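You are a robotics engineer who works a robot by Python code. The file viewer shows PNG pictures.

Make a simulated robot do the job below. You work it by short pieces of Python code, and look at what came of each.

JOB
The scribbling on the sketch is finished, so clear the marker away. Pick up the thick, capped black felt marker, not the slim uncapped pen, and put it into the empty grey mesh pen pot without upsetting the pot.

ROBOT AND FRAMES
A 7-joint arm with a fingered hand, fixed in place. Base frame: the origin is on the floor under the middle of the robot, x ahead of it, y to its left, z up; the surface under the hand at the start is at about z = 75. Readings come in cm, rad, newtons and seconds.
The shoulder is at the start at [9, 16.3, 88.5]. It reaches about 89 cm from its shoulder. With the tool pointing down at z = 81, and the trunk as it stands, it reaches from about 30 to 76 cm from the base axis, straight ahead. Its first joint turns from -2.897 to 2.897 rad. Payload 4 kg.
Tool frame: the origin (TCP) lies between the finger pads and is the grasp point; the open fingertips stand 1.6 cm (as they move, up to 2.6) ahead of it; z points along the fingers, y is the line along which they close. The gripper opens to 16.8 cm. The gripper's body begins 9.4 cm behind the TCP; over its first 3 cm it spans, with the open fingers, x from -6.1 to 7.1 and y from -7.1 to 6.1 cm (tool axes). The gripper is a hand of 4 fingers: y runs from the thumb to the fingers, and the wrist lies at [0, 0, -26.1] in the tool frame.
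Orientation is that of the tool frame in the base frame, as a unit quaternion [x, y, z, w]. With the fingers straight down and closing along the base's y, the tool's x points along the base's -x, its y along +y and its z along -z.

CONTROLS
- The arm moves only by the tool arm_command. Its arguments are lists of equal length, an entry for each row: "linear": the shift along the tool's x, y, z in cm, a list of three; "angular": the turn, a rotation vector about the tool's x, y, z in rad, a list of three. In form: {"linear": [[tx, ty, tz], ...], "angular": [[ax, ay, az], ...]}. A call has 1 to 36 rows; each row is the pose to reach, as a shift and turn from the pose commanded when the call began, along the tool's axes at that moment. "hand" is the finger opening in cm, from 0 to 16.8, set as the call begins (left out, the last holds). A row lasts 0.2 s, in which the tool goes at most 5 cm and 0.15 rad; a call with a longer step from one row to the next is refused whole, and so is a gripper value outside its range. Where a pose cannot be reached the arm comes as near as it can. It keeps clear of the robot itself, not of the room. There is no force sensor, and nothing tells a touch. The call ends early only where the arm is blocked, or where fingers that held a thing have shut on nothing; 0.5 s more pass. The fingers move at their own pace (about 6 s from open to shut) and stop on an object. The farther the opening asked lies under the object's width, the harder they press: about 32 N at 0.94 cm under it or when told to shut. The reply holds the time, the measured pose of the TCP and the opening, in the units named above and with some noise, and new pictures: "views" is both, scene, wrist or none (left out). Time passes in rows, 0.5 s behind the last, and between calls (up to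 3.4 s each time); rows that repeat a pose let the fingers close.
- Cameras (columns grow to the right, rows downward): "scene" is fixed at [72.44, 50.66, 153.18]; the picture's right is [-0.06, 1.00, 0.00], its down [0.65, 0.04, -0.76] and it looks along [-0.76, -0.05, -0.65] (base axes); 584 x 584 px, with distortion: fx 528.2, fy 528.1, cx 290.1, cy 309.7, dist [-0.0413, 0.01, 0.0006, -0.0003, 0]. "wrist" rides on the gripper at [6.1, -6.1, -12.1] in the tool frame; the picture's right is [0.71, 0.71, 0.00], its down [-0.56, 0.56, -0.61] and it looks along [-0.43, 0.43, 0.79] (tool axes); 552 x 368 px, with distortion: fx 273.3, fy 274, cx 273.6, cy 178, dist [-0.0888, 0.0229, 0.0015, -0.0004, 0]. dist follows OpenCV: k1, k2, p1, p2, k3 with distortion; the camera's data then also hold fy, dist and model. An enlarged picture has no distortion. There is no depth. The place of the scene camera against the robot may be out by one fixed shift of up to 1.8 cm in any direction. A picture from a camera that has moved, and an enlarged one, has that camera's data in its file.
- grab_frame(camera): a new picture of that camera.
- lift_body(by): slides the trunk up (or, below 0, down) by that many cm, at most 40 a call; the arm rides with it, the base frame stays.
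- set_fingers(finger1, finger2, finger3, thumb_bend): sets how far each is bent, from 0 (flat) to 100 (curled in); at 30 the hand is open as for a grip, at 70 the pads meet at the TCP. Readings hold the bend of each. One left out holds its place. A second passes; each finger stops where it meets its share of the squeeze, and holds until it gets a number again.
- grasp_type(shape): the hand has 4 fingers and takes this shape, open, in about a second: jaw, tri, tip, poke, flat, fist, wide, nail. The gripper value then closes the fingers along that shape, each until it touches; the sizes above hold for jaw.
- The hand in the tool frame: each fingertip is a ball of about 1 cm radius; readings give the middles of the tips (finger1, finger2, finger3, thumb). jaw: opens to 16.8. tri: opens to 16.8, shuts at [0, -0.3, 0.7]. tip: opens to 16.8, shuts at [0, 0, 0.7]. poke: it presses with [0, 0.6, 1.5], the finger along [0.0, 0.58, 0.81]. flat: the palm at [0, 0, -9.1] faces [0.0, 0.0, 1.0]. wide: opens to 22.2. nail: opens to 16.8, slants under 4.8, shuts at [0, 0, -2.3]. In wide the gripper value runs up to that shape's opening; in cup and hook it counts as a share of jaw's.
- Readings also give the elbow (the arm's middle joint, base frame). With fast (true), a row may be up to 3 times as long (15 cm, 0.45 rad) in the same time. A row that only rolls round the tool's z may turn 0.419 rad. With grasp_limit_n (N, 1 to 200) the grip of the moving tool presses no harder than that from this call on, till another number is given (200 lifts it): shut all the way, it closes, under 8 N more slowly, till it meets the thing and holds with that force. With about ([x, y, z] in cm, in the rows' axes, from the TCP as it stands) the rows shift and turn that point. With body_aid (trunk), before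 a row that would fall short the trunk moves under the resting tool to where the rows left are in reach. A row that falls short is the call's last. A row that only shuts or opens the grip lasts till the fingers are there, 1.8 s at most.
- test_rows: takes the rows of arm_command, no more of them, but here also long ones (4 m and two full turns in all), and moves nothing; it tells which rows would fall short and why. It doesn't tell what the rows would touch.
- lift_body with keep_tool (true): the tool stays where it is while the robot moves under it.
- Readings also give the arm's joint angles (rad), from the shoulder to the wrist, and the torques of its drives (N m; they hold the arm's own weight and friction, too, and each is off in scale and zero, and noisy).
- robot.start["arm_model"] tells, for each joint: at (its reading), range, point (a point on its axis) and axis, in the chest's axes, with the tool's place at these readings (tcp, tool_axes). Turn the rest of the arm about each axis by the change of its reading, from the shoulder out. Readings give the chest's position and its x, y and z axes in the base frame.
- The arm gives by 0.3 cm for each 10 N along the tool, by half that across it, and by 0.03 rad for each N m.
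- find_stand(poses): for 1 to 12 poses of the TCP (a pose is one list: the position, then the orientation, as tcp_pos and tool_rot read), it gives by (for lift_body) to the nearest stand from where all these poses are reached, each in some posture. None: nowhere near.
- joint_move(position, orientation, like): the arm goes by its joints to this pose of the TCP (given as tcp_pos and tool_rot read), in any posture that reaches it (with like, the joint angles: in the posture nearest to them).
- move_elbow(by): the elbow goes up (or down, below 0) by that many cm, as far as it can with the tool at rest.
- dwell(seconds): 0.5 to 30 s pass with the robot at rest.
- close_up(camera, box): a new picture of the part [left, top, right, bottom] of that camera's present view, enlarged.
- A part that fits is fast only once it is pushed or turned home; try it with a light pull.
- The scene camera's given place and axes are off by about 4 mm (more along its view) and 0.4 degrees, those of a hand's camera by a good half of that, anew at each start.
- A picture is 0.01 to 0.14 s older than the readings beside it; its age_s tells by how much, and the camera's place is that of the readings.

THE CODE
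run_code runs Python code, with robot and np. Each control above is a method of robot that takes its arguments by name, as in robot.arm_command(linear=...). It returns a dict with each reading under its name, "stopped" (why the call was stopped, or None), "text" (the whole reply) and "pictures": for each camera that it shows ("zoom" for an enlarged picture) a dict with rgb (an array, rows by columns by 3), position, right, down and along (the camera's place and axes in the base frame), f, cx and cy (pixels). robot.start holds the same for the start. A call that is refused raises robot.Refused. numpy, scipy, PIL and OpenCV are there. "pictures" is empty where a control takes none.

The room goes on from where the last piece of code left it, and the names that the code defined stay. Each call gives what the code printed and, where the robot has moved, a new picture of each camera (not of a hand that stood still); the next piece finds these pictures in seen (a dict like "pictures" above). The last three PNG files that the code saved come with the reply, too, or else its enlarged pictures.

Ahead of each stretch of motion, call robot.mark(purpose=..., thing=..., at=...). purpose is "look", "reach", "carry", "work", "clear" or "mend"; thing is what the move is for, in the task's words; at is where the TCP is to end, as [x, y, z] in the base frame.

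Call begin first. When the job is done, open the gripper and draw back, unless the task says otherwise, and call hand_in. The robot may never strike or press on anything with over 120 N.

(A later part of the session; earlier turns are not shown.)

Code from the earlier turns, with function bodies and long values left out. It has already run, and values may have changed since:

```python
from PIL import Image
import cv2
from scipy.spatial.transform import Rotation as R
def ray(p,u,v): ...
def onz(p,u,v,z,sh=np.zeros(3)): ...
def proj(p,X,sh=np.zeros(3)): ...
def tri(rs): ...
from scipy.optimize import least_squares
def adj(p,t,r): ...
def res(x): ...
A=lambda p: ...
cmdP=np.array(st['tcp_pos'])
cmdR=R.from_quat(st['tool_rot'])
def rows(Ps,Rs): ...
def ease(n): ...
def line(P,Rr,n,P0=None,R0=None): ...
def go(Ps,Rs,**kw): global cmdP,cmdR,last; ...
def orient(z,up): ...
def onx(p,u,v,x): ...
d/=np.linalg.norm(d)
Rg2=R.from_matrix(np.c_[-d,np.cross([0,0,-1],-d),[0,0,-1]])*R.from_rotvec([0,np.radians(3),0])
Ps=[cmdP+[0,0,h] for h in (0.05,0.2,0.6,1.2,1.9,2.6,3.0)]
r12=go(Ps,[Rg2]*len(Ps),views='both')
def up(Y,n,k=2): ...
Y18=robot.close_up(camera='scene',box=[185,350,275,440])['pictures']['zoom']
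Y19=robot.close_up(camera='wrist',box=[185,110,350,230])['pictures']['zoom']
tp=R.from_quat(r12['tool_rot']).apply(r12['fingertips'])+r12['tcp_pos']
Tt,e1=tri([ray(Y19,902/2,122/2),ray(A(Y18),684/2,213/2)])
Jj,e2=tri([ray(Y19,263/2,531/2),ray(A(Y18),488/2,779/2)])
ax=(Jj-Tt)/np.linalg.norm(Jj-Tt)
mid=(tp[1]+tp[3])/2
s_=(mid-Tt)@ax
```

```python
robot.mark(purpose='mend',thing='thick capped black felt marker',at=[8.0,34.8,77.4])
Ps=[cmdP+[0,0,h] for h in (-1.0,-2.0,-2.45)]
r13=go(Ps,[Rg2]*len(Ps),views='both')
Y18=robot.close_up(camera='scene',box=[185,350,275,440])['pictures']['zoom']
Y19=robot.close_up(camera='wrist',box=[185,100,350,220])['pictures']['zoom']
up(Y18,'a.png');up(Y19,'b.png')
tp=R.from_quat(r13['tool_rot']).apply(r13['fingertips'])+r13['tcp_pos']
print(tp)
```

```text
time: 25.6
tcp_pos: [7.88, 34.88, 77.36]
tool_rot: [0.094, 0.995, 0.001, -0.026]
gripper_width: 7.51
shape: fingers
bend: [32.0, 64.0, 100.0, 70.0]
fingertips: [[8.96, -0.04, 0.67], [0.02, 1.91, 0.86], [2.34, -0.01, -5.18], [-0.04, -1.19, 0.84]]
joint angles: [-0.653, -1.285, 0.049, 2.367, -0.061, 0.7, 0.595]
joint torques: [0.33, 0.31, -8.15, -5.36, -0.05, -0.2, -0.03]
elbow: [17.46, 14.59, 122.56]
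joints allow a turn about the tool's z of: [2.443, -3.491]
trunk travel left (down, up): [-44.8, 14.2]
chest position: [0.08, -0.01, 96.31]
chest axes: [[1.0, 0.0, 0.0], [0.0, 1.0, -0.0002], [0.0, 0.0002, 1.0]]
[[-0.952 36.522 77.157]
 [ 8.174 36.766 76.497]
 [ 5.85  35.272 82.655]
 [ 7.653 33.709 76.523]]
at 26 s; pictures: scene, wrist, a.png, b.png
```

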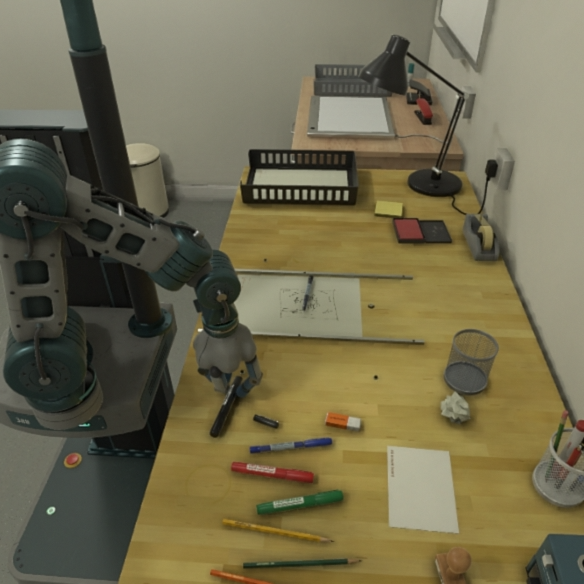

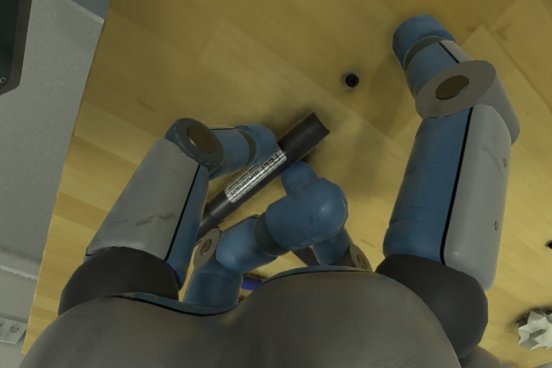

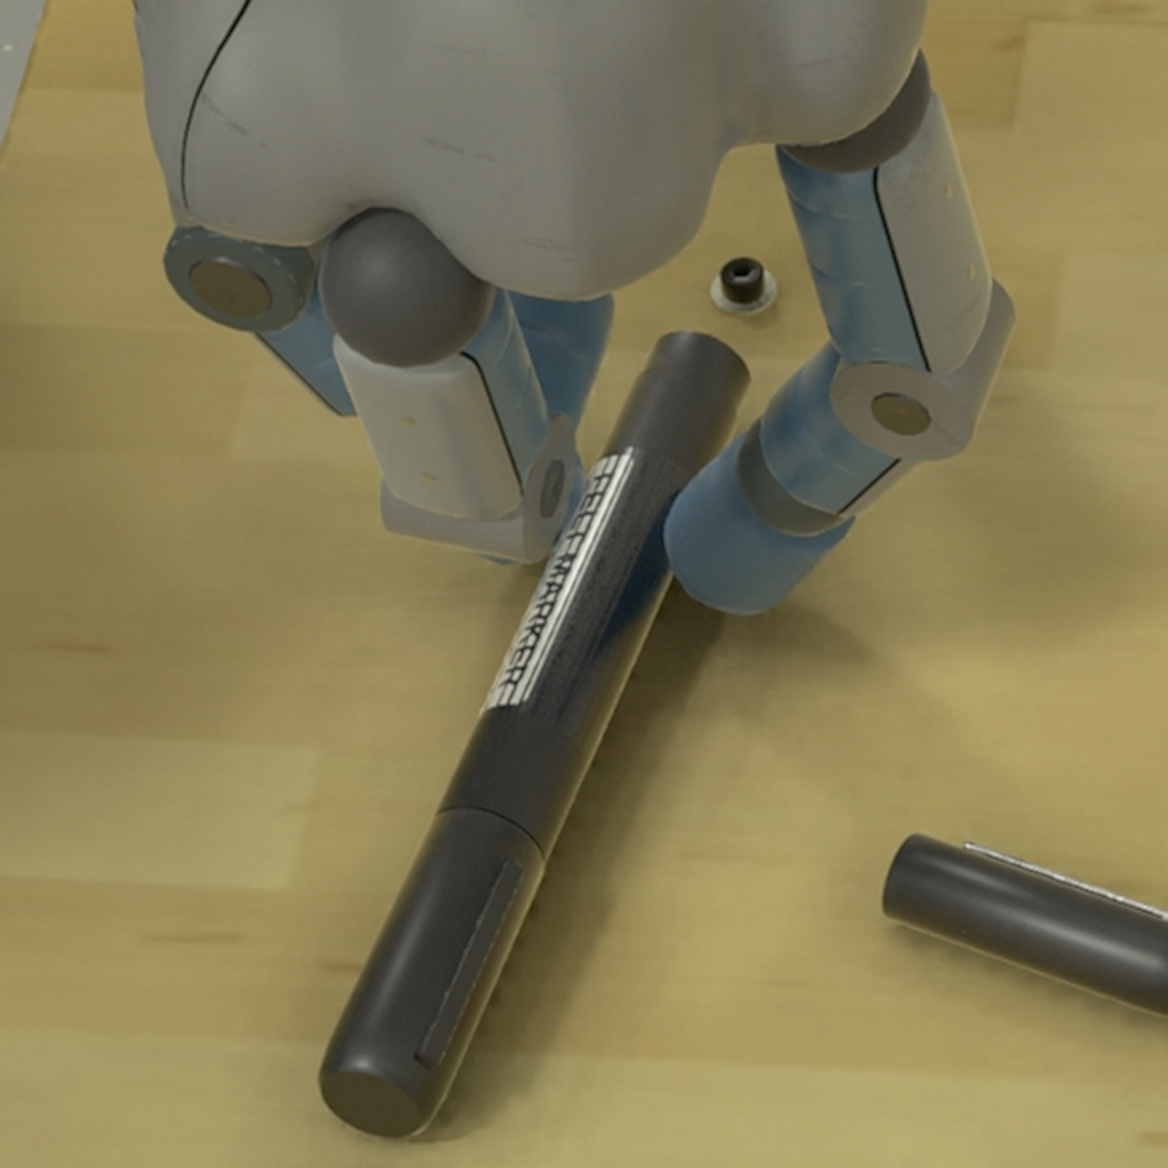

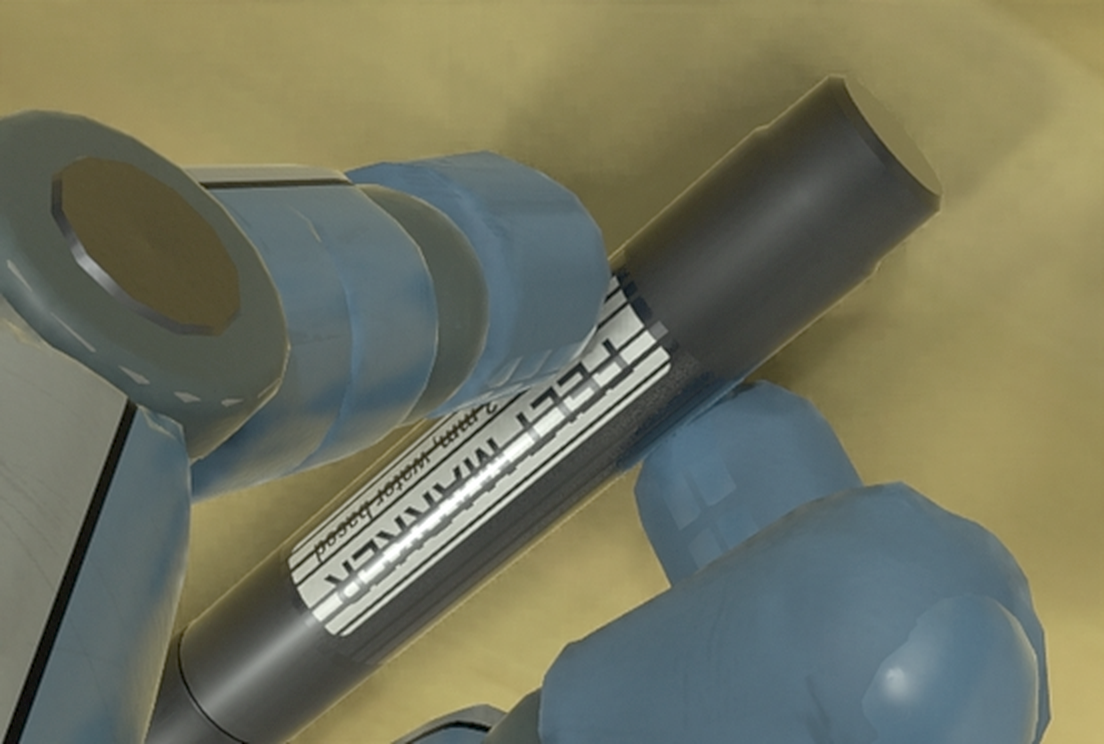

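```python
Tt,e1=tri([ray(Y19,891/2,135/2),ray(A(Y18),703/2,368/2)])
Jj,e2=tri([ray(Y19,234/2,686/2),ray(A(Y18),491/2,835/2)])
ax=(Jj-Tt)/np.linalg.norm(Jj-Tt);mid=(tp[1]+tp[3])/2
s_=(mid-Tt)@ax
print(Tt,e1,Jj,e2,ax,np.linalg.norm(Jj-Tt),np.degrees(np.arcsin(ax[2])))
print('grip at',s_,'axis-mid',Tt+s_*ax-mid,'cap end',Tt+13.7*ax)
def fitcyl(obs,T0,a0):
    def f(x):
        T=T0+[0,x[0],x[1]];a=a0+[0,x[2],x[3]];a/=np.linalg.norm(a)
        out=[]
        for o,d in obs:
            n=np.cross(d,a);n/=np.linalg.norm(n);out.append(abs((o-T)@n)-x[4])
        return out
    s=least_squares(f,[0,0,0,0,.85]);x=s.x;a=a0+[0,x[2],x[3]]
    return T0+[0,x[0],x[1]],a/np.linalg.norm(a),x[4],s.fun
obs=[ray(Y19,u/2,v/2) for u,v in[(755,130),(620,250),(876,270),(600,487),(380,663),(190,622)]]+[ray(A(Y18),u/2,v/2) for u,v in[(640,378),(735,420),(484,710),(590,752),(441,808),(546,848)]]
T_,a_,rr,ff=fitcyl(obs,Tt,ax);print(T_,a_,rr,ff,T_+((mid-T_)@a_)*a_-mid)
```

```text
[ 4.609 36.01  76.096] [np.float64(0.013436273376718414), np.float64(0.013436273376717805)] [13.492 34.21  76.136] [np.float64(0.09146403767731745), np.float64(0.09146403767730657)] [ 0.98  -0.199  0.004] 9.063672861361091 0.2543701762024238
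grip at 3.393699025730863 axis-mid [ 0.022  0.098 -0.399] cap end [18.036 33.289 76.157]
[ 4.609 36.005 76.126] [ 0.98  -0.199 -0.022] 0.8054673857191544 [ 0.03   0.011  0.026  0.011  0.022  0.022 -0.04  -0.034  0.001 -0.003
 -0.026 -0.021] [ 0.009  0.096 -0.457]
at 26 s; pictures: none, as the robot has not moved
```

```python
robot.mark(purpose='mend',thing='thick capped black felt marker',at=[7.85,35.3,76.8])
r14=robot.set_fingers(finger2=62,thumb_bend=65);print(r14['fingertips'],r14['bend'])
P=cmdP+[-0.05,0.3,-0.55]
r14=go([cmdP+(P-cmdP)*0.6,P],[Rg2]*2)
r14=robot.set_fingers(finger2=74,thumb_bend=74);print(r14['fingertips'],r14['bend'])
r14=robot.dwell(seconds=1.5);print(r14['text'])
Y18=robot.close_up(camera='scene',box=[185,350,275,440])['pictures']['zoom']
Y19=robot.close_up(camera='wrist',box=[185,100,350,220])['pictures']['zoom']
up(Y18,'a.png');up(Y19,'b.png')
tp=R.from_quat(r14['tool_rot']).apply(r14['fingertips'])+r14['tcp_pos']
print(tp)
```

```text
[[8.96, -0.04, 0.67], [0.02, 2.6, 0.78], [2.34, -0.01, -5.18], [-0.05, -2.07, 0.71]] [32.0, 62.0, 100.0, 65.0]
time: 27.6
tcp_pos: [7.87, 35.25, 76.82]
tool_rot: [0.094, 0.995, 0.001, -0.027]
gripper_width: 7.65
shape: fingers
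bend: [32.0, 62.0, 100.0, 64.0]
fingertips: [[8.96, -0.04, 0.67], [-0.05, 2.61, 0.55], [2.34, -0.01, -5.18], [0.07, -2.01, 0.61]]
joint angles: [-0.656, -1.278, 0.07, 2.363, -0.061, 0.681, 0.59]
joint torques: [0.22, 0.26, -7.98, -5.53, -0.07, -0.17, -0.01]
elbow: [17.1, 14.78, 122.41]
joints allow a turn about the tool's z of: [2.443, -3.491]
trunk travel left (down, up): [-44.8, 14.2]
chest position: [0.08, -0.01, 96.31]
chest axes: [[1.0, 0.0, 0.0], [0.0, 1.0, -0.0002], [0.0, 0.0002, 1.0]]
[[8.96, -0.04, 0.67], [0.05, 2.2, 0.66], [2.34, -0.01, -5.18], [-0.08, -0.97, 0.58]] [32.0, 64.0, 100.0, 69.0]
time: 30.4
tcp_pos: [7.87, 35.18, 77.01]
tool_rot: [0.094, 0.995, 0.001, -0.027]
gripper_width: 7.48
shape: fingers
bend: [32.0, 63.0, 100.0, 71.0]
fingertips: [[8.96, -0.04, 0.67], [0.02, 2.36, 0.8], [2.34, -0.01, -5.18], [0.01, -0.72, 0.55]]
joint angles: [-0.654, -1.279, 0.066, 2.365, -0.059, 0.684, 0.592]
joint torques: [0.45, 0.32, -7.09, -5.22, 0.01, -0.32, -0.01]
elbow: [17.13, 15.09, 122.35]
trunk travel left (down, up): [-44.8, 14.2]
chest position: [0.08, -0.03, 96.31]
chest axes: [[1.0, 0.0, 0.0], [0.0, 1.0, 0.0], [0.0, 0.0, 1.0]]
[[-0.962 36.822 76.824]
 [ 8.249 37.508 76.205]
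 [ 5.85  35.571 82.309]
 [ 7.696 34.478 76.464]]
at 30 s; pictures: scene, wrist, a.png, b.png
```

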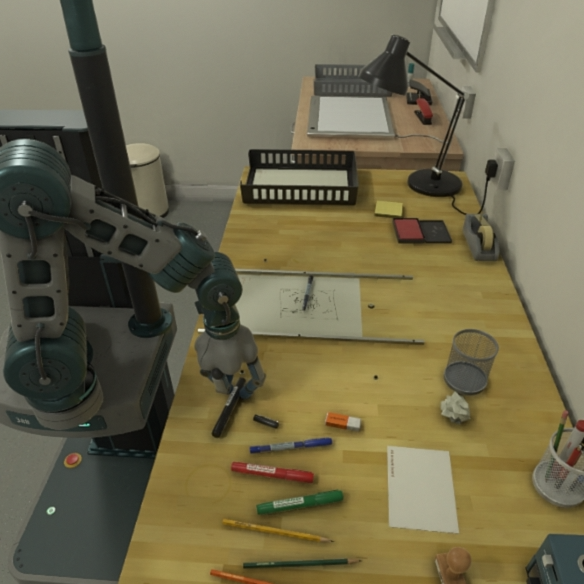

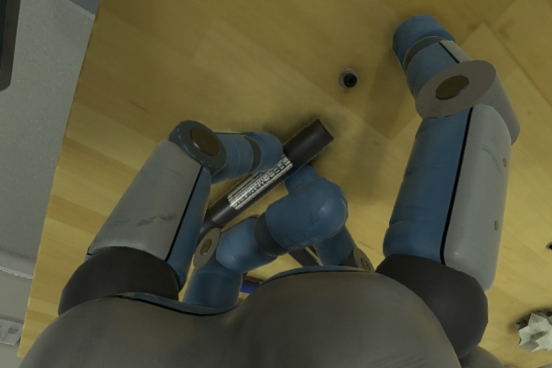

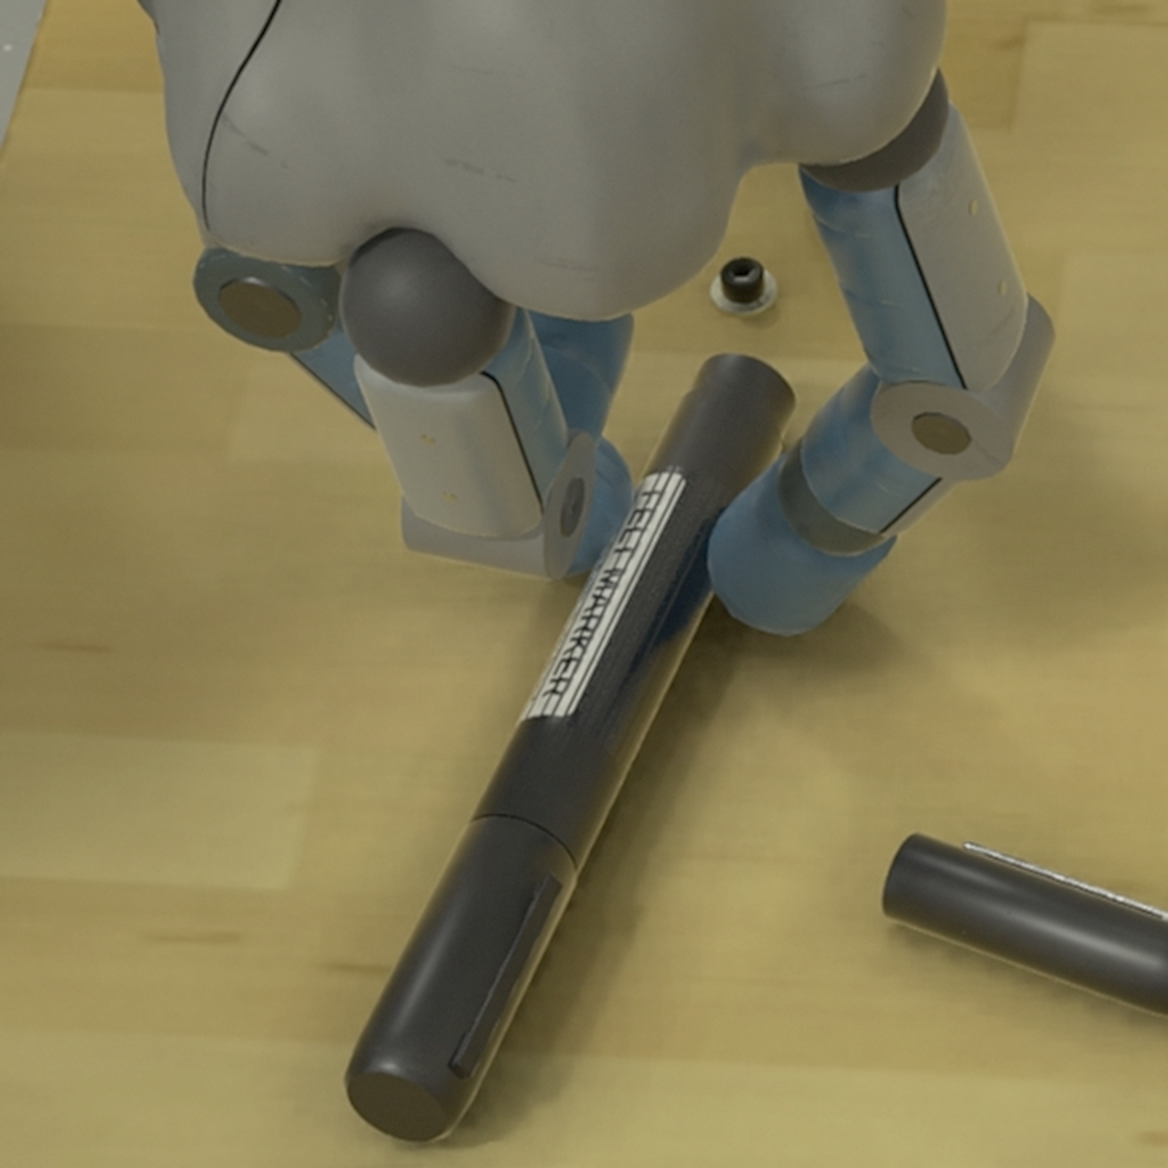

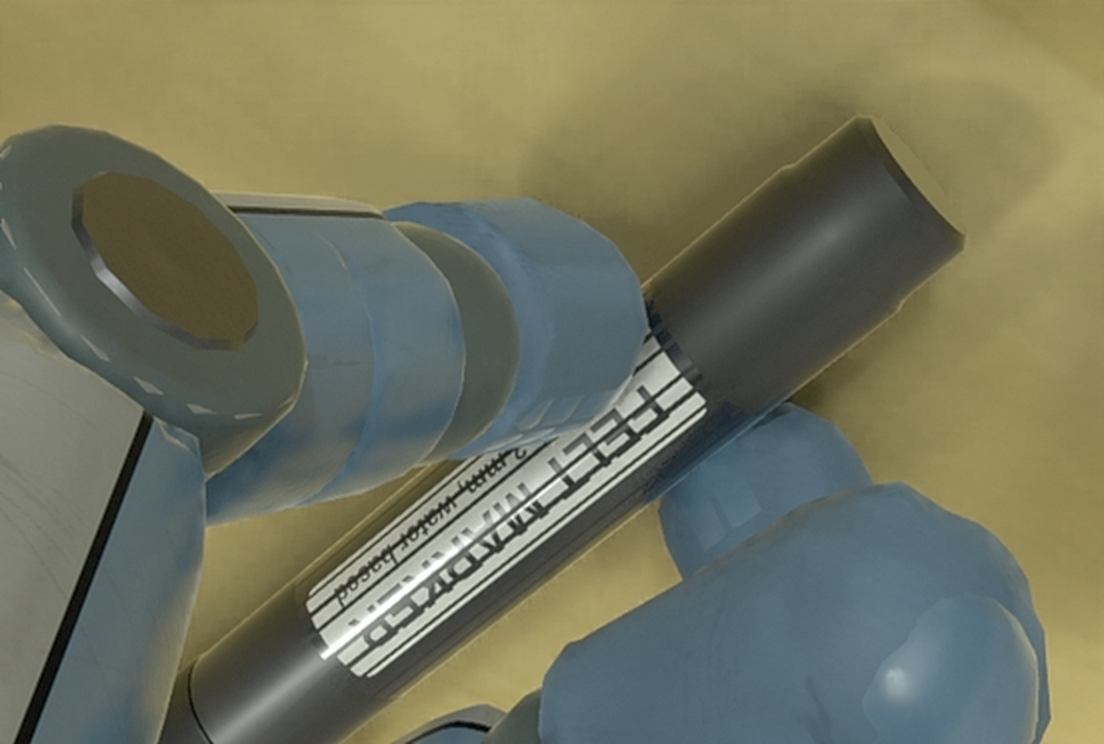

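```python
robot.mark(purpose='carry',thing='thick capped black felt marker',at=[1.2,79.8,86.2])
Ps=[cmdP+d*0.25*h*h/5.5+[0,0,h] for h in (0.3,0.9,1.7,2.5,3.3,4.1,4.9,5.5)]
r15=go(Ps,[Rg2]*len(Ps),views='both')
Y18=robot.close_up(camera='scene',box=[185,345,275,435])['pictures']['zoom']
Y19=robot.close_up(camera='wrist',box=[185,100,350,220])['pictures']['zoom']
up(Y18,'a.png');up(Y19,'b.png')
tp=R.from_quat(r15['tool_rot']).apply(r15['fingertips'])+r15['tcp_pos']
print(tp)
```

```text
time: 32.5
tcp_pos: [9.27, 34.82, 82.35]
tool_rot: [0.094, 0.995, 0.001, -0.027]
gripper_width: 7.48
shape: fingers
bend: [32.0, 62.0, 100.0, 71.0]
fingertips: [[8.96, -0.04, 0.67], [-0.02, 2.39, 0.91], [2.34, -0.01, -5.18], [-0.01, -0.6, 0.43]]
joint angles: [-0.62, -1.269, -0.077, 2.299, -0.077, 0.894, 0.569]
joint torques: [-0.01, -0.01, -6.79, -6.7, -0.1, -0.01, 0.04]
elbow: [19.18, 11.16, 123.05]
joints allow a turn about the tool's z of: [2.443, -3.491]
trunk travel left (down, up): [-44.8, 14.2]
chest position: [0.08, -0.01, 96.31]
chest axes: [[1.0, 0.0, 0.0], [0.0, 1.0, -0.0002], [0.0, 0.0002, 1.0]]
[[ 0.438 36.462 82.164]
 [ 9.688 37.17  81.433]
 [ 7.25  35.211 87.649]
 [ 9.144 34.232 81.922]]
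at 33 s; pictures: scene, wrist, a.png, b.png
```

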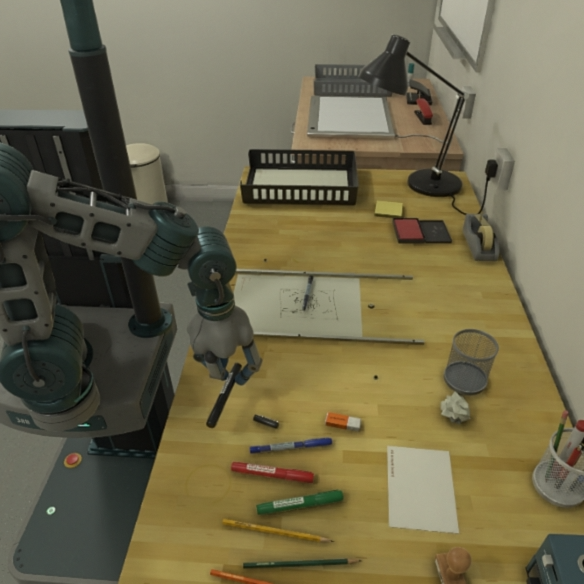

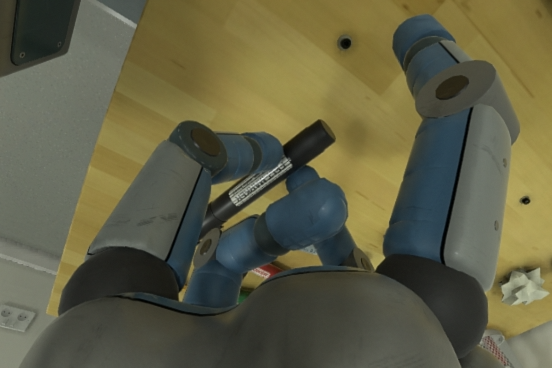

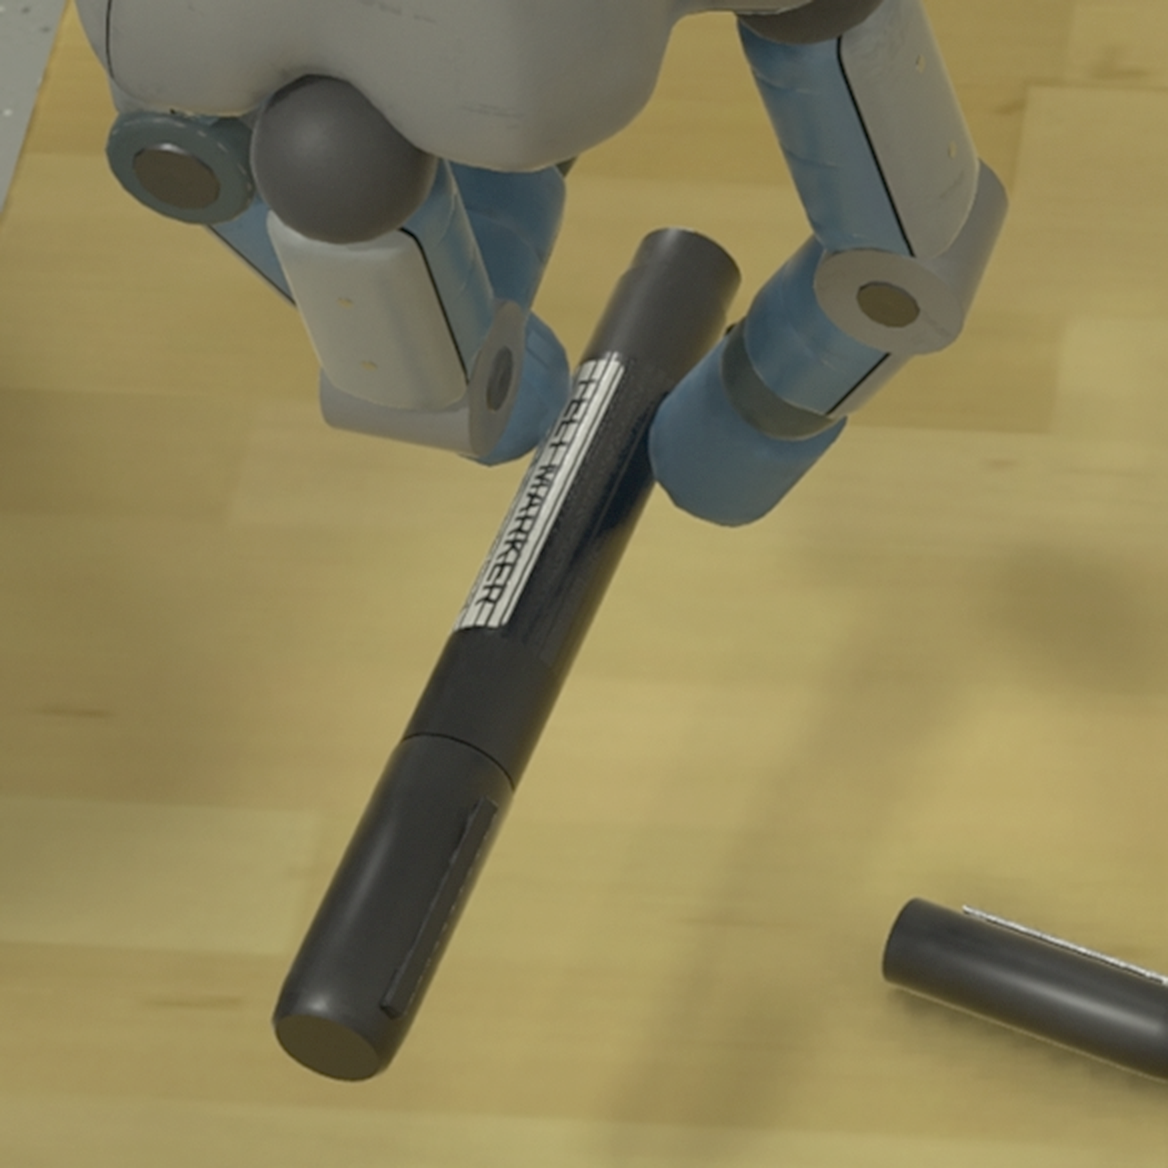

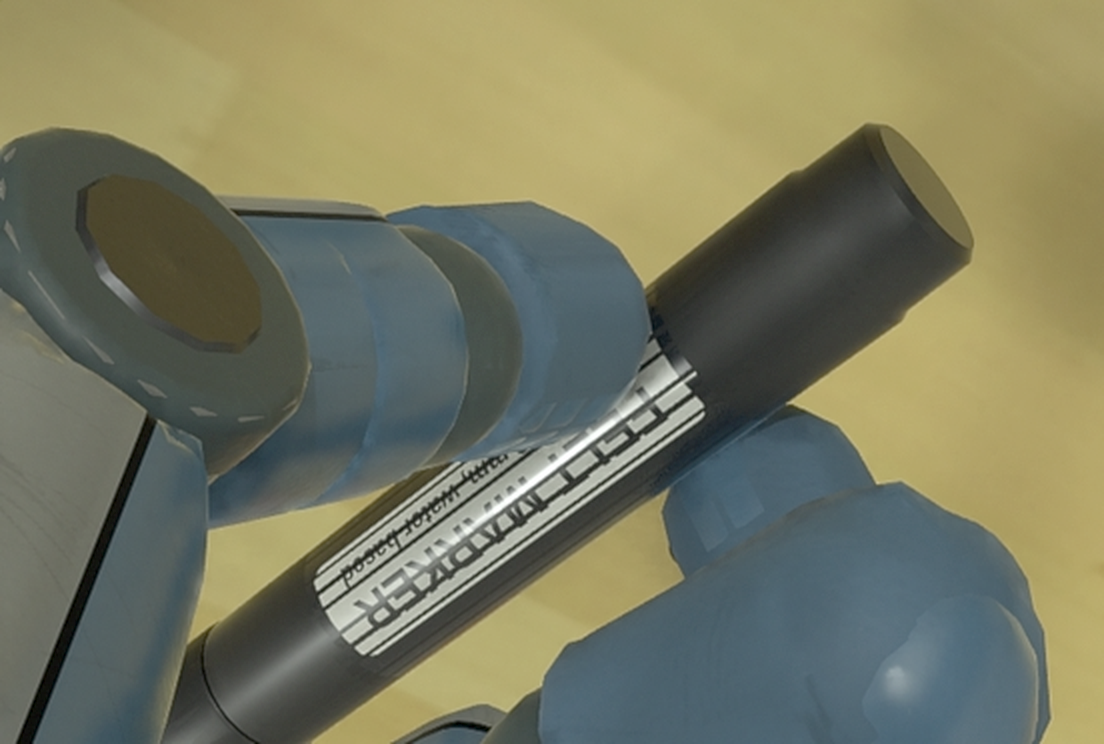

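```python
Tt,e1=tri([ray(Y19,924/2,186/2),ray(A(Y18),692/2,262/2)])
Jj,e2=tri([ray(Y19,258/2,684/2),ray(A(Y18),458/2,764/2)])
ax=(Jj-Tt)/np.linalg.norm(Jj-Tt);mid=(tp[1]+tp[3])/2
obs=[ray(Y19,u/2,v/2) for u,v in[(795,173),(655,288),(905,317),(640,503),(400,677),(215,623)]]+[ray(A(Y18),u/2,v/2) for u,v in[(625,273),(725,318),(453,630),(557,680),(403,738),(513,788)]]
T_,a_,rr,ff=fitcyl(obs,Tt,ax);print(Tt,e1,ax,T_,a_,rr,ff,(mid-T_)@a_,T_+((mid-T_)@a_)*a_-mid)
Ce,e3=tri([(T_,a_),ray(A(Y18),328/2,1047/2)]);print(Ce,e3,np.linalg.norm(Ce-T_))
Rm=R.from_quat(r15['tool_rot']);Tl=Rm.inv().apply(T_-r15['tcp_pos']);al=Rm.inv().apply(a_);L=13.7;Cl=Tl+L*al
print('tool frame',Tl,al,Cl)
def place_R(pitch,head):
    hd=np.array([np.cos(head),np.sin(head),0]);z=hd*np.cos(pitch)+[0,0,-np.sin(pitch)];x=hd*np.sin(pitch)+[0,0,np.cos(pitch)]
    return R.from_matrix(np.c_[x,np.cross(z,x),z])
pot=np.array([1.2,79.75,75.1])
for head in (97,110):
  for pitch in (15,22):
    Rp=place_R(np.radians(pitch),np.radians(head));aw=Rp.apply(al)
    Pf=pot+np.array([aw[0]*5,aw[1]*5,0.7])-Rp.apply(Cl)
    Ph=pot+np.array([0,0,13.5])-Rp.apply(Cl)
    print(head,pitch,aw,Pf,Ph,(cmdR.inv()*Rp).magnitude())
    Ps,Rs=line(Ph,Rp,26);P2,R2=line(Pf,Rp,6,Ph,Rp)
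    print(robot.test_rows(**rows(Ps+P2,Rs+R2))['text'])
```

```text
[ 6.09  36.388 81.313] [np.float64(0.03282381898496232), np.float64(0.032823818984951826)] [ 0.974 -0.218 -0.058] [ 6.09  36.394 81.338] [ 0.973 -0.218 -0.073] 0.8027802907241229 [ 0.028 -0.017  0.006  0.     0.042  0.041 -0.033 -0.022 -0.003 -0.046
 -0.018  0.021] 3.363190420267262 [-0.054 -0.042 -0.586]
[19.225 33.468 80.339] [np.float64(0.02427491575221984), np.float64(0.02427491575221834)] 13.494207307399506
tool frame [3.359 0.954 1.192] [-0.999 -0.032  0.02 ] [-10.331   0.513   1.461]
97 15 [-0.003 -0.242 -0.97 ] [ 0.524 79.732 86.157] [ 0.537 80.941 98.957] 1.7194472355171853
every row is in reach
fingertips at the last pose, as now bent (base frame): [[0.1, 82.8, 94.6], [2.7, 81.0, 85.9], [1.0, 75.5, 89.8], [-0.2, 80.3, 86.0]]
97 22 [ 0.011 -0.357 -0.934] [ 0.442 80.398 85.926] [ 0.385 82.185 98.726] 1.645037927334496
every row is in reach
fingertips at the last pose, as now bent (base frame): [[-0.1, 84.5, 93.9], [2.7, 81.6, 85.6], [0.9, 76.6, 90.1], [-0.3, 80.9, 85.7]]
110 15 [ 0.052 -0.236 -0.97 ] [ 0.545 79.58  86.157] [ 0.286 80.761 98.957] 1.5835824463330386
every row is in reach
fingertips at the last pose, as now bent (base frame): [[-0.5, 82.5, 94.6], [2.4, 81.3, 85.9], [2.0, 75.6, 89.8], [-0.2, 80.0, 86.0]]
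110 22 [ 0.092 -0.346 -0.934] [ 0.316 80.21  85.926] [-0.142 81.939 98.726] 1.4978433541205285
every row is in reach
fingertips at the last pose, as now bent (base frame): [[-1.1, 84.1, 93.9], [2.2, 81.9, 85.6], [1.6, 76.6, 90.1], [-0.5, 80.6, 85.7]]
at 33 s; pictures: scene, wrist
```

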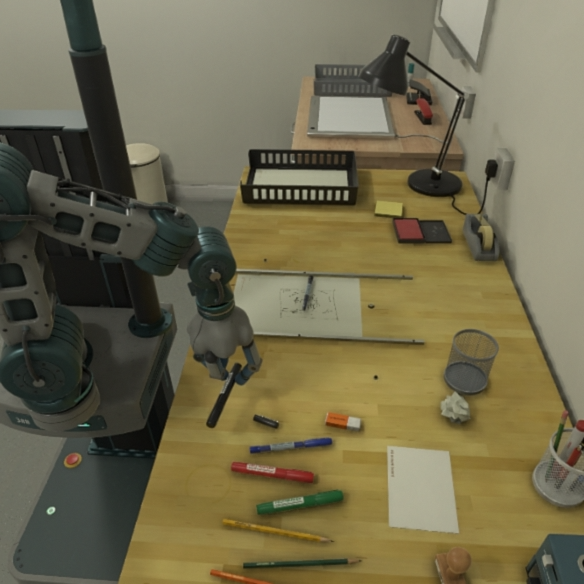

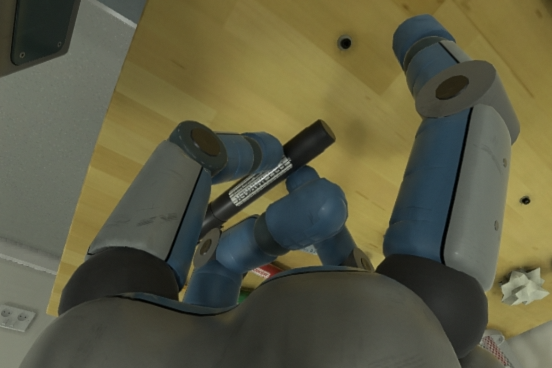

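```python
Yp=Y19
r16=robot.dwell(seconds=0.7);print(r16['fingertips'],r16['bend'],r16['time'])
Y19=robot.close_up(camera='wrist',box=[185,100,350,220])['pictures']['zoom']
up(Y19,'b.png')
def shift(Ya,Yb,box):
    l,t,r,b=box
    ga=cv2.cvtColor(Ya['rgb'],cv2.COLOR_RGB2GRAY).astype(np.float32);gb=cv2.cvtColor(Yb['rgb'],cv2.COLOR_RGB2GRAY).astype(np.float32)
    ga=cv2.resize(ga,None,fx=4,fy=4,interpolation=cv2.INTER_CUBIC);gb=cv2.resize(gb,None,fx=4,fy=4,interpolation=cv2.INTER_CUBIC)
    m=cv2.matchTemplate(gb,ga[4*t:4*b,4*l:4*r],cv2.TM_CCOEFF_NORMED);_,q,_,p=cv2.minMaxLoc(m)
    return p[0]/4-l,p[1]/4-t,round(q,3)
for nme,bx in dict(tail=(425,55,495,140),label_top=(328,170,360,215),label_bot=(155,280,200,332),thumb=(230,95,320,130),f2=(385,198,430,230)).items(): print(nme,shift(Yp,Y19,bx))
```

```text
[[8.96, -0.04, 0.67], [-0.02, 2.39, 0.91], [2.34, -0.01, -5.18], [-0.01, -0.6, 0.43]] [32.0, 62.0, 100.0, 71.0] 33.2
tail (0.0, 0.0, 1.0)
label_top (0.0, 0.0, 0.999)
label_bot (0.0, 0.0, 0.998)
thumb (0.0, 0.0, 1.0)
f2 (0.0, 0.0, 1.0)
at 33 s; pictures: scene, wrist, b.png
```

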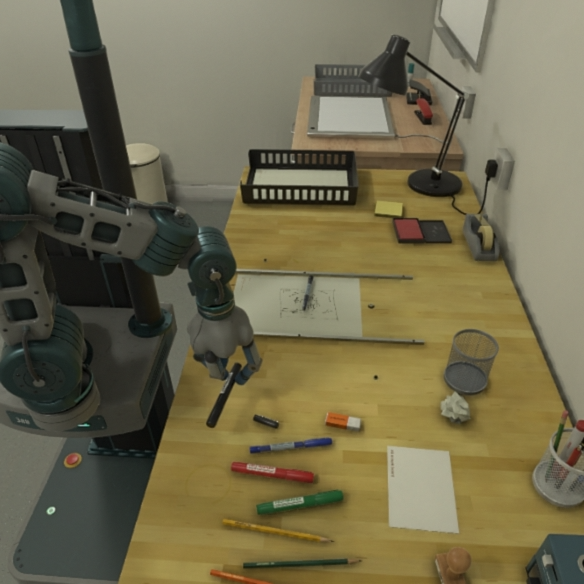

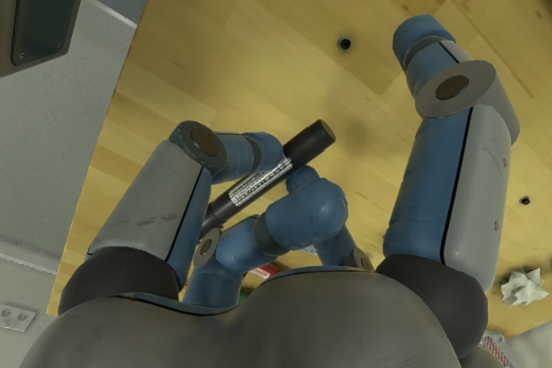

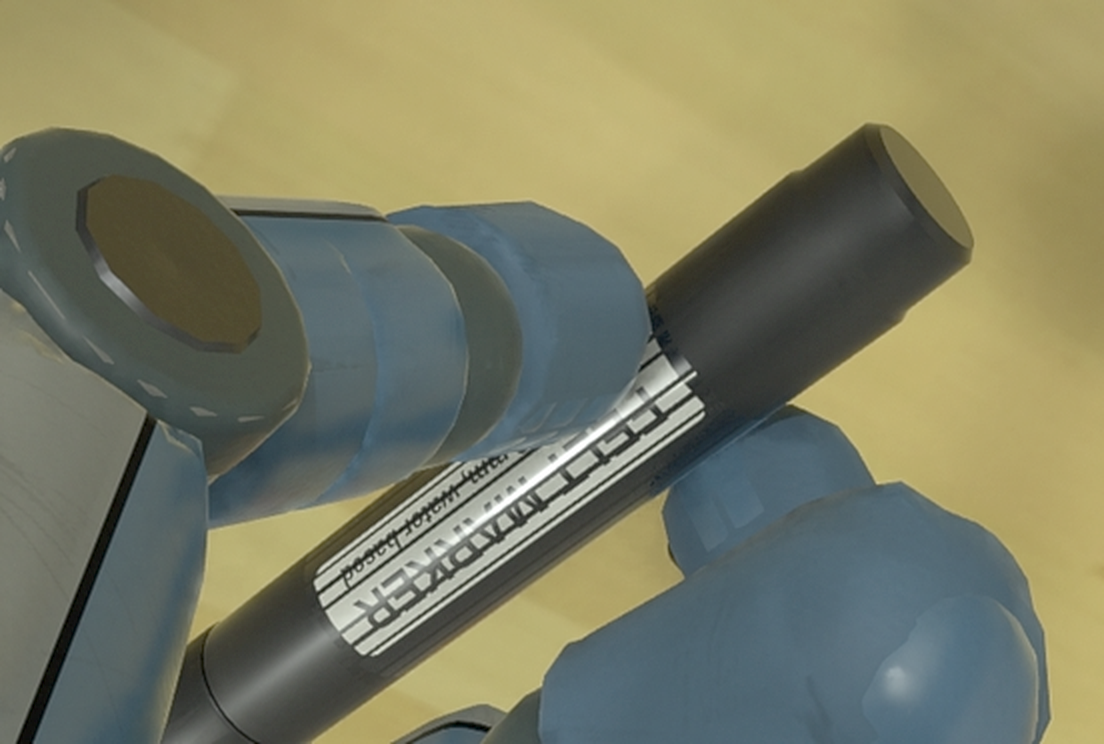

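```python
L=13.55;Cl=Tl+L*al
Rp=place_R(np.radians(17),np.radians(100));aw=Rp.apply(al)
Ph=pot+np.array([0,0,12.5])-Rp.apply(Cl)
n=28;Ps,Rs=line(Ph,Rp,n);Ps=[p+[0,0,2.5*np.sin(np.pi*k)] for p,k in zip(Ps,ease(n))]
caps=np.array([p+r.apply(Cl) for p,r in zip(Ps,Rs)]);print(caps[::3])
t=robot.test_rows(**rows(Ps,Rs))['text'];print(t)
assert 'every row is in reach' in t
robot.mark(purpose='carry',thing='thick capped black felt marker',at=[0.5,79.9,86.0])
r17=go(Ps,Rs,views='both')
Y20=robot.close_up(camera='wrist',box=[185,100,350,220])['pictures']['zoom']
for nme,bx in dict(tail=(425,55,495,140),label_top=(328,170,360,215),label_bot=(155,280,200,332)).items(): print(nme,shift(Yp,Y20,bx))
Y21=robot.close_up(camera='scene',box=[400,245,560,405])['pictures']['zoom']
Y22=robot.close_up(camera='wrist',box=[0,110,360,368])['pictures']['zoom']
up(Y21,'a.png');up(Y22,'b.png')
```

```text
[[19.237 33.572 80.43 ]
 [18.586 35.542 81.088]
 [17.178 39.501 82.308]
 [15.029 45.071 83.747]
 [12.261 51.859 85.039]
 [ 9.155 59.344 85.971]
 [ 6.115 66.811 86.585]
 [ 3.558 73.36  87.053]
 [ 1.831 78.    87.433]
 [ 1.2   79.75  87.6  ]]
every row is in reach
fingertips at the last pose, as now bent (base frame): [[-0.2, 84.6, 106.1], [2.6, 82.6, 97.5], [1.1, 77.1, 101.6], [-0.3, 81.7, 97.6]]
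time: 39.2
tcp_pos: [0.31, 81.21, 97.91]
tool_rot: [0.516, 0.615, 0.382, -0.457]
gripper_width: 7.47
shape: fingers
bend: [32.0, 62.0, 100.0, 71.0]
fingertips: [[8.96, -0.04, 0.67], [-0.02, 2.39, 0.91], [2.34, -0.01, -5.18], [-0.01, -0.6, 0.43]]
joint angles: [-1.016, -0.798, 0.571, 1.524, 0.066, -0.227, 1.607]
joint torques: [0.54, 0.04, -16.62, -8.21, 0.14, -1.75, 0.02]
elbow: [10.41, 30.85, 116.57]
joints allow a turn about the tool's z of: [1.396, -4.538]
trunk travel left (down, up): [-44.8, 14.2]
chest position: [0.08, 0.01, 96.31]
chest axes: [[1.0, 0.0, 0.0], [0.0, 1.0, -0.0004], [0.0, 0.0004, 1.0]]
tail (-2.0, -3.0, 0.967)
label_top (0.5, -1.0, 0.915)
label_bot (0.0, 5.5, 0.886)
at 39 s; pictures: scene, wrist, a.png, b.png
```

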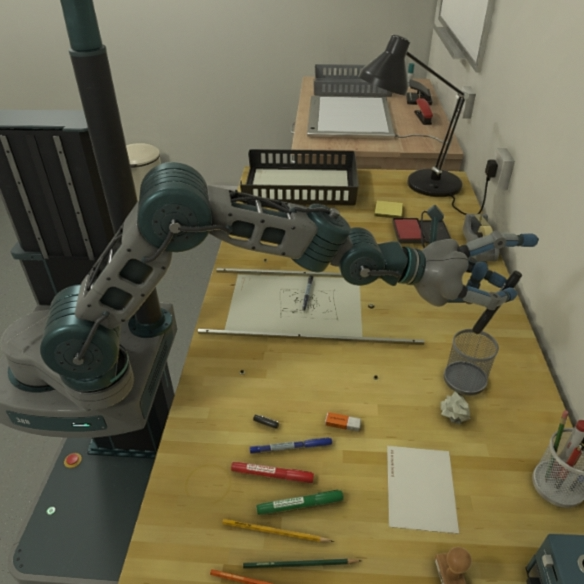

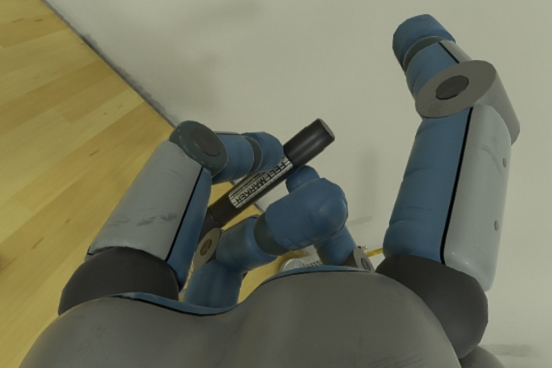

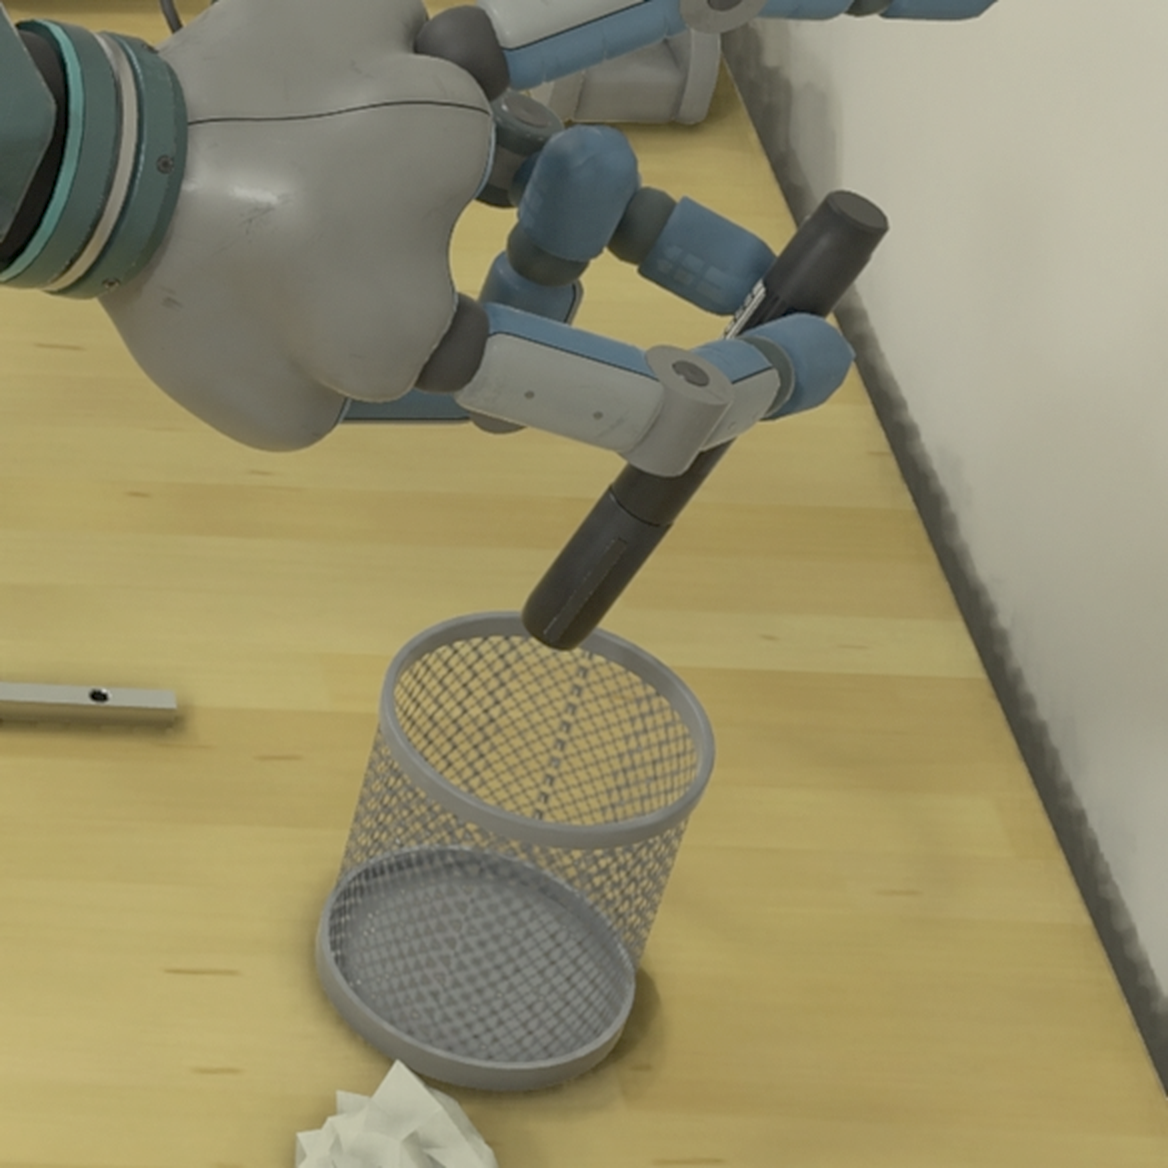

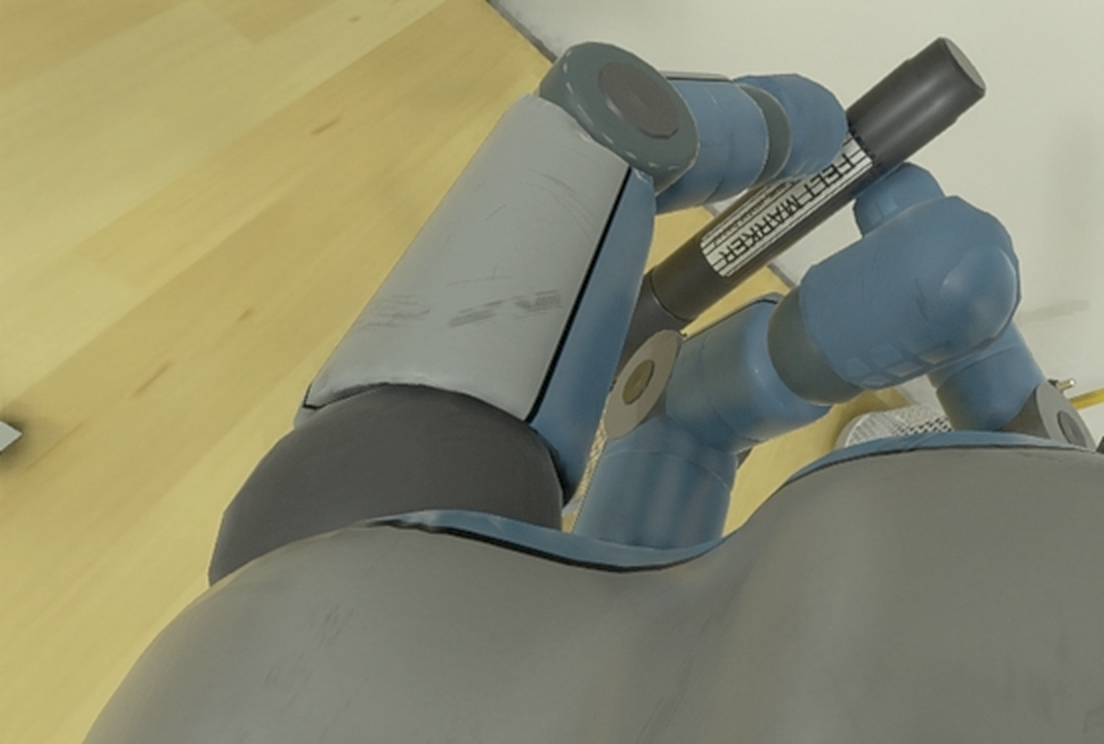

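```python
Rm=R.from_quat(r17['tool_rot']);Pm=np.array(r17['tcp_pos']);print(Pm-cmdP,(cmdR.inv()*Rm).as_rotvec())
def tool_plane(p,u,v,y):
    o,dd=ray(p,u,v);o=Rm.inv().apply(o-Pm);dd=Rm.inv().apply(dd);return o+dd*(y-o[1])/dd[1]
print('f3 knuckle',tool_plane(Y22,319,190.5,-1.15))
Tt,e1=tri([ray(Y22,967/2,65/2),ray(A(Y21),858/2,211/2)]);print('tail',Tt,e1,Rm.inv().apply(Tt-Pm))
Jj,e2=tri([ray(Y22,674/2,296/2),ray(A(Y21),641/2,505/2)]);print('joint',Jj,e2,Rm.inv().apply(Jj-Pm))
print('pred tail, cap',proj(A(Y21),[Pm+Rm.apply(Tl),Pm+Rm.apply(Cl)])*2)
a2=(Jj-Tt)/np.linalg.norm(Jj-Tt);Ce,e3=tri([(Tt,a2),ray(A(Y21),553/2,630/2)]);print('cap',Ce,e3,Rm.inv().apply(Ce-Pm),np.linalg.norm(Ce-Tt))
top=np.array([(379,700),(392,657),(430,626),(490,612),(630,644),(680,681),(708,720),(715,755),(700,793),(650,824),(590,832),(520,821),(450,790),(400,748)])/2
bot=np.array([(318,950),(330,990),(365,1032),(440,1076),(510,1089),(570,1079),(615,1047)])/2
zt=75.1
def r2(x):
    c=x[:2]
    return [np.linalg.norm(onz(A(Y21),*p,zt+x[2])[:2]-c)-x[3] for p in top]+[np.linalg.norm(onz(A(Y21),*p,zt)[:2]-c)-x[3] for p in bot]
s2=least_squares(r2,[0,81,10,4.5]);print(s2.x,s2.fun)
print('f2 knuckle',)
o,dd=ray(A(Y21),690/2,372/2);o=Rm.inv().apply(o-Pm);dd=Rm.inv().apply(dd);print(o+dd*(1.15-o[0])/dd[0])
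print('tips pred',proj(A(Y21),Pm+Rm.apply(r17['fingertips']))*2)
```

```text
[-0.106 -0.009  0.147] [0.002 0.003 0.001]
f3 knuckle [-3.361 -1.15  -4.071]
tail [  0.787  83.303 100.648] [np.float64(0.10618075266387178), np.float64(0.10618075266387265)] [3.195 0.831 1.098]
joint [ 1.092 80.479 91.861] [np.float64(0.08465661268602181), np.float64(0.08465661268604247)] [-6.036  0.652  0.934]
pred tail, cap [[870.906 205.461]
 [575.137 627.106]]
cap [ 1.239 79.173 87.767] [np.float64(0.010566060780366045), np.float64(0.010566060780359291)] [-10.335   0.576   0.865] 13.534484403034055
[ 1.096 79.798  9.488  4.069] [ 0.133  0.066  0.037 -0.01  -0.06  -0.055 -0.016 -0.001 -0.005 -0.035
 -0.057 -0.073 -0.032  0.089 -0.069 -0.09  -0.101  0.001  0.075  0.095
  0.108]
f2 knuckle
[ 1.15   5.771 -4.608]
tips pred [[970.476 -27.142]
 [807.734 357.133]
 [592.01  168.301]
 [736.132 274.578]]
at 39 s; pictures: none, as the robot has not moved
```

```python
pc=np.array([1.1,80.0]);rim=84.6
Tl=np.array([3.3,0.9,1.3]);Cl=np.array([-10.25,0.6,1.1])
caps_=[((-4.7,0,-9.2),(-3.36,0,-4.15),1.45),((-3.36,0,-4.15),(2.34,0,-5.18),1.25),((0,4.7,-9.2),(0,5.8,-4.5),1.35),((0,5.8,-4.5),(0,2.39,0.91),1.2),((0,-4.7,-9.2),(0,-4.6,-4.3),1.35),((0,-4.6,-4.3),(0,-0.6,0.43),1.2),((0,6.5,-4.6),(0,3.7,0.7),1.2),((0,-6,-4.5),(0,-2.6,0.7),1.2),((-4.2,0,-11.5),(0,0,-14),2.6)]
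def wall(X):
    rr=np.linalg.norm(X[:,:2]-pc,axis=1);return np.hypot(rr-3.92,np.maximum(X[:,2]-(rim-0.18),0))-0.18
def clear(P,Rr):
    k=np.linspace(0,1,25)[:,None]
    h=[wall(P+Rr.apply(np.array(a)*(1-k)+np.array(b)*k)).min()-r for a,b,r in caps_]
    m=wall(P+Rr.apply(Tl*(1-k)+Cl*k)).min()-0.92
    return np.array(h),m
for pitch in (0,4,8,12):
    Rf=place_R(np.radians(pitch),np.radians(100));hd=np.array([np.cos(np.radians(100)),np.sin(np.radians(100)),0]);yd=Rf.apply([0,1,0])
    for back in (1.5,2.0,2.5):
        P=np.r_[pc,86.0]-back*hd-0.55*yd
        h,m=clear(P,Rf);print(pitch,back,h.round(2),round(m,2),(P+Rf.apply(Cl)).round(2))
```

```text
0 1.5 [0.13 0.33 2.82 0.2  2.62 0.2  0.2  0.2  6.31] 2.42 [ 1.22 79.61 75.75]
0 2.0 [0.62 0.82 3.18 0.2  2.97 0.2  0.2  0.2  6.81] 1.92 [ 1.31 79.12 75.75]
0 2.5 [1.12 1.32 3.55 0.2  3.34 0.2  0.2  0.2  7.31] 1.42 [ 1.39 78.63 75.75]
4 1.5 [0.35 0.55 2.94 0.27 2.74 0.29 0.2  0.2  6.58] 1.7 [ 1.34 78.91 75.7 ]
4 2.0 [0.85 1.05 3.28 0.25 3.08 0.28 0.19 0.18 7.08] 1.2 [ 1.43 78.42 75.7 ]
4 2.5 [1.35 1.55 3.65 0.23 3.44 0.25 0.17 0.17 7.58] 0.7 [ 1.52 77.92 75.7 ]
8 1.5 [0.55 0.75 3.06 0.33 2.85 0.39 0.2  0.19 6.78] 0.98 [ 1.47 78.2  75.7 ]
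8 2.0 [1.05 1.25 3.39 0.29 3.19 0.34 0.17 0.16 7.28] 0.48 [ 1.56 77.71 75.7 ]
8 2.5 [1.55 1.75 3.75 0.24 3.54 0.3  0.13 0.13 7.78] -0.02 [ 1.64 77.21 75.7 ]
12 1.5 [0.73 0.91 3.18 0.38 2.98 0.46 0.18 0.17 6.93] 0.26 [ 1.59 77.49 75.75]
12 2.0 [1.23 1.4  3.5  0.32 3.3  0.41 0.13 0.13 7.43] -0.24 [ 1.68 77.   75.75]
12 2.5 [1.73 1.9  3.85 0.26 3.64 0.34 0.08 0.08 7.93] -0.74 [ 1.77 76.51 75.75]
at 39 s; pictures: none, as the robot has not moved
```

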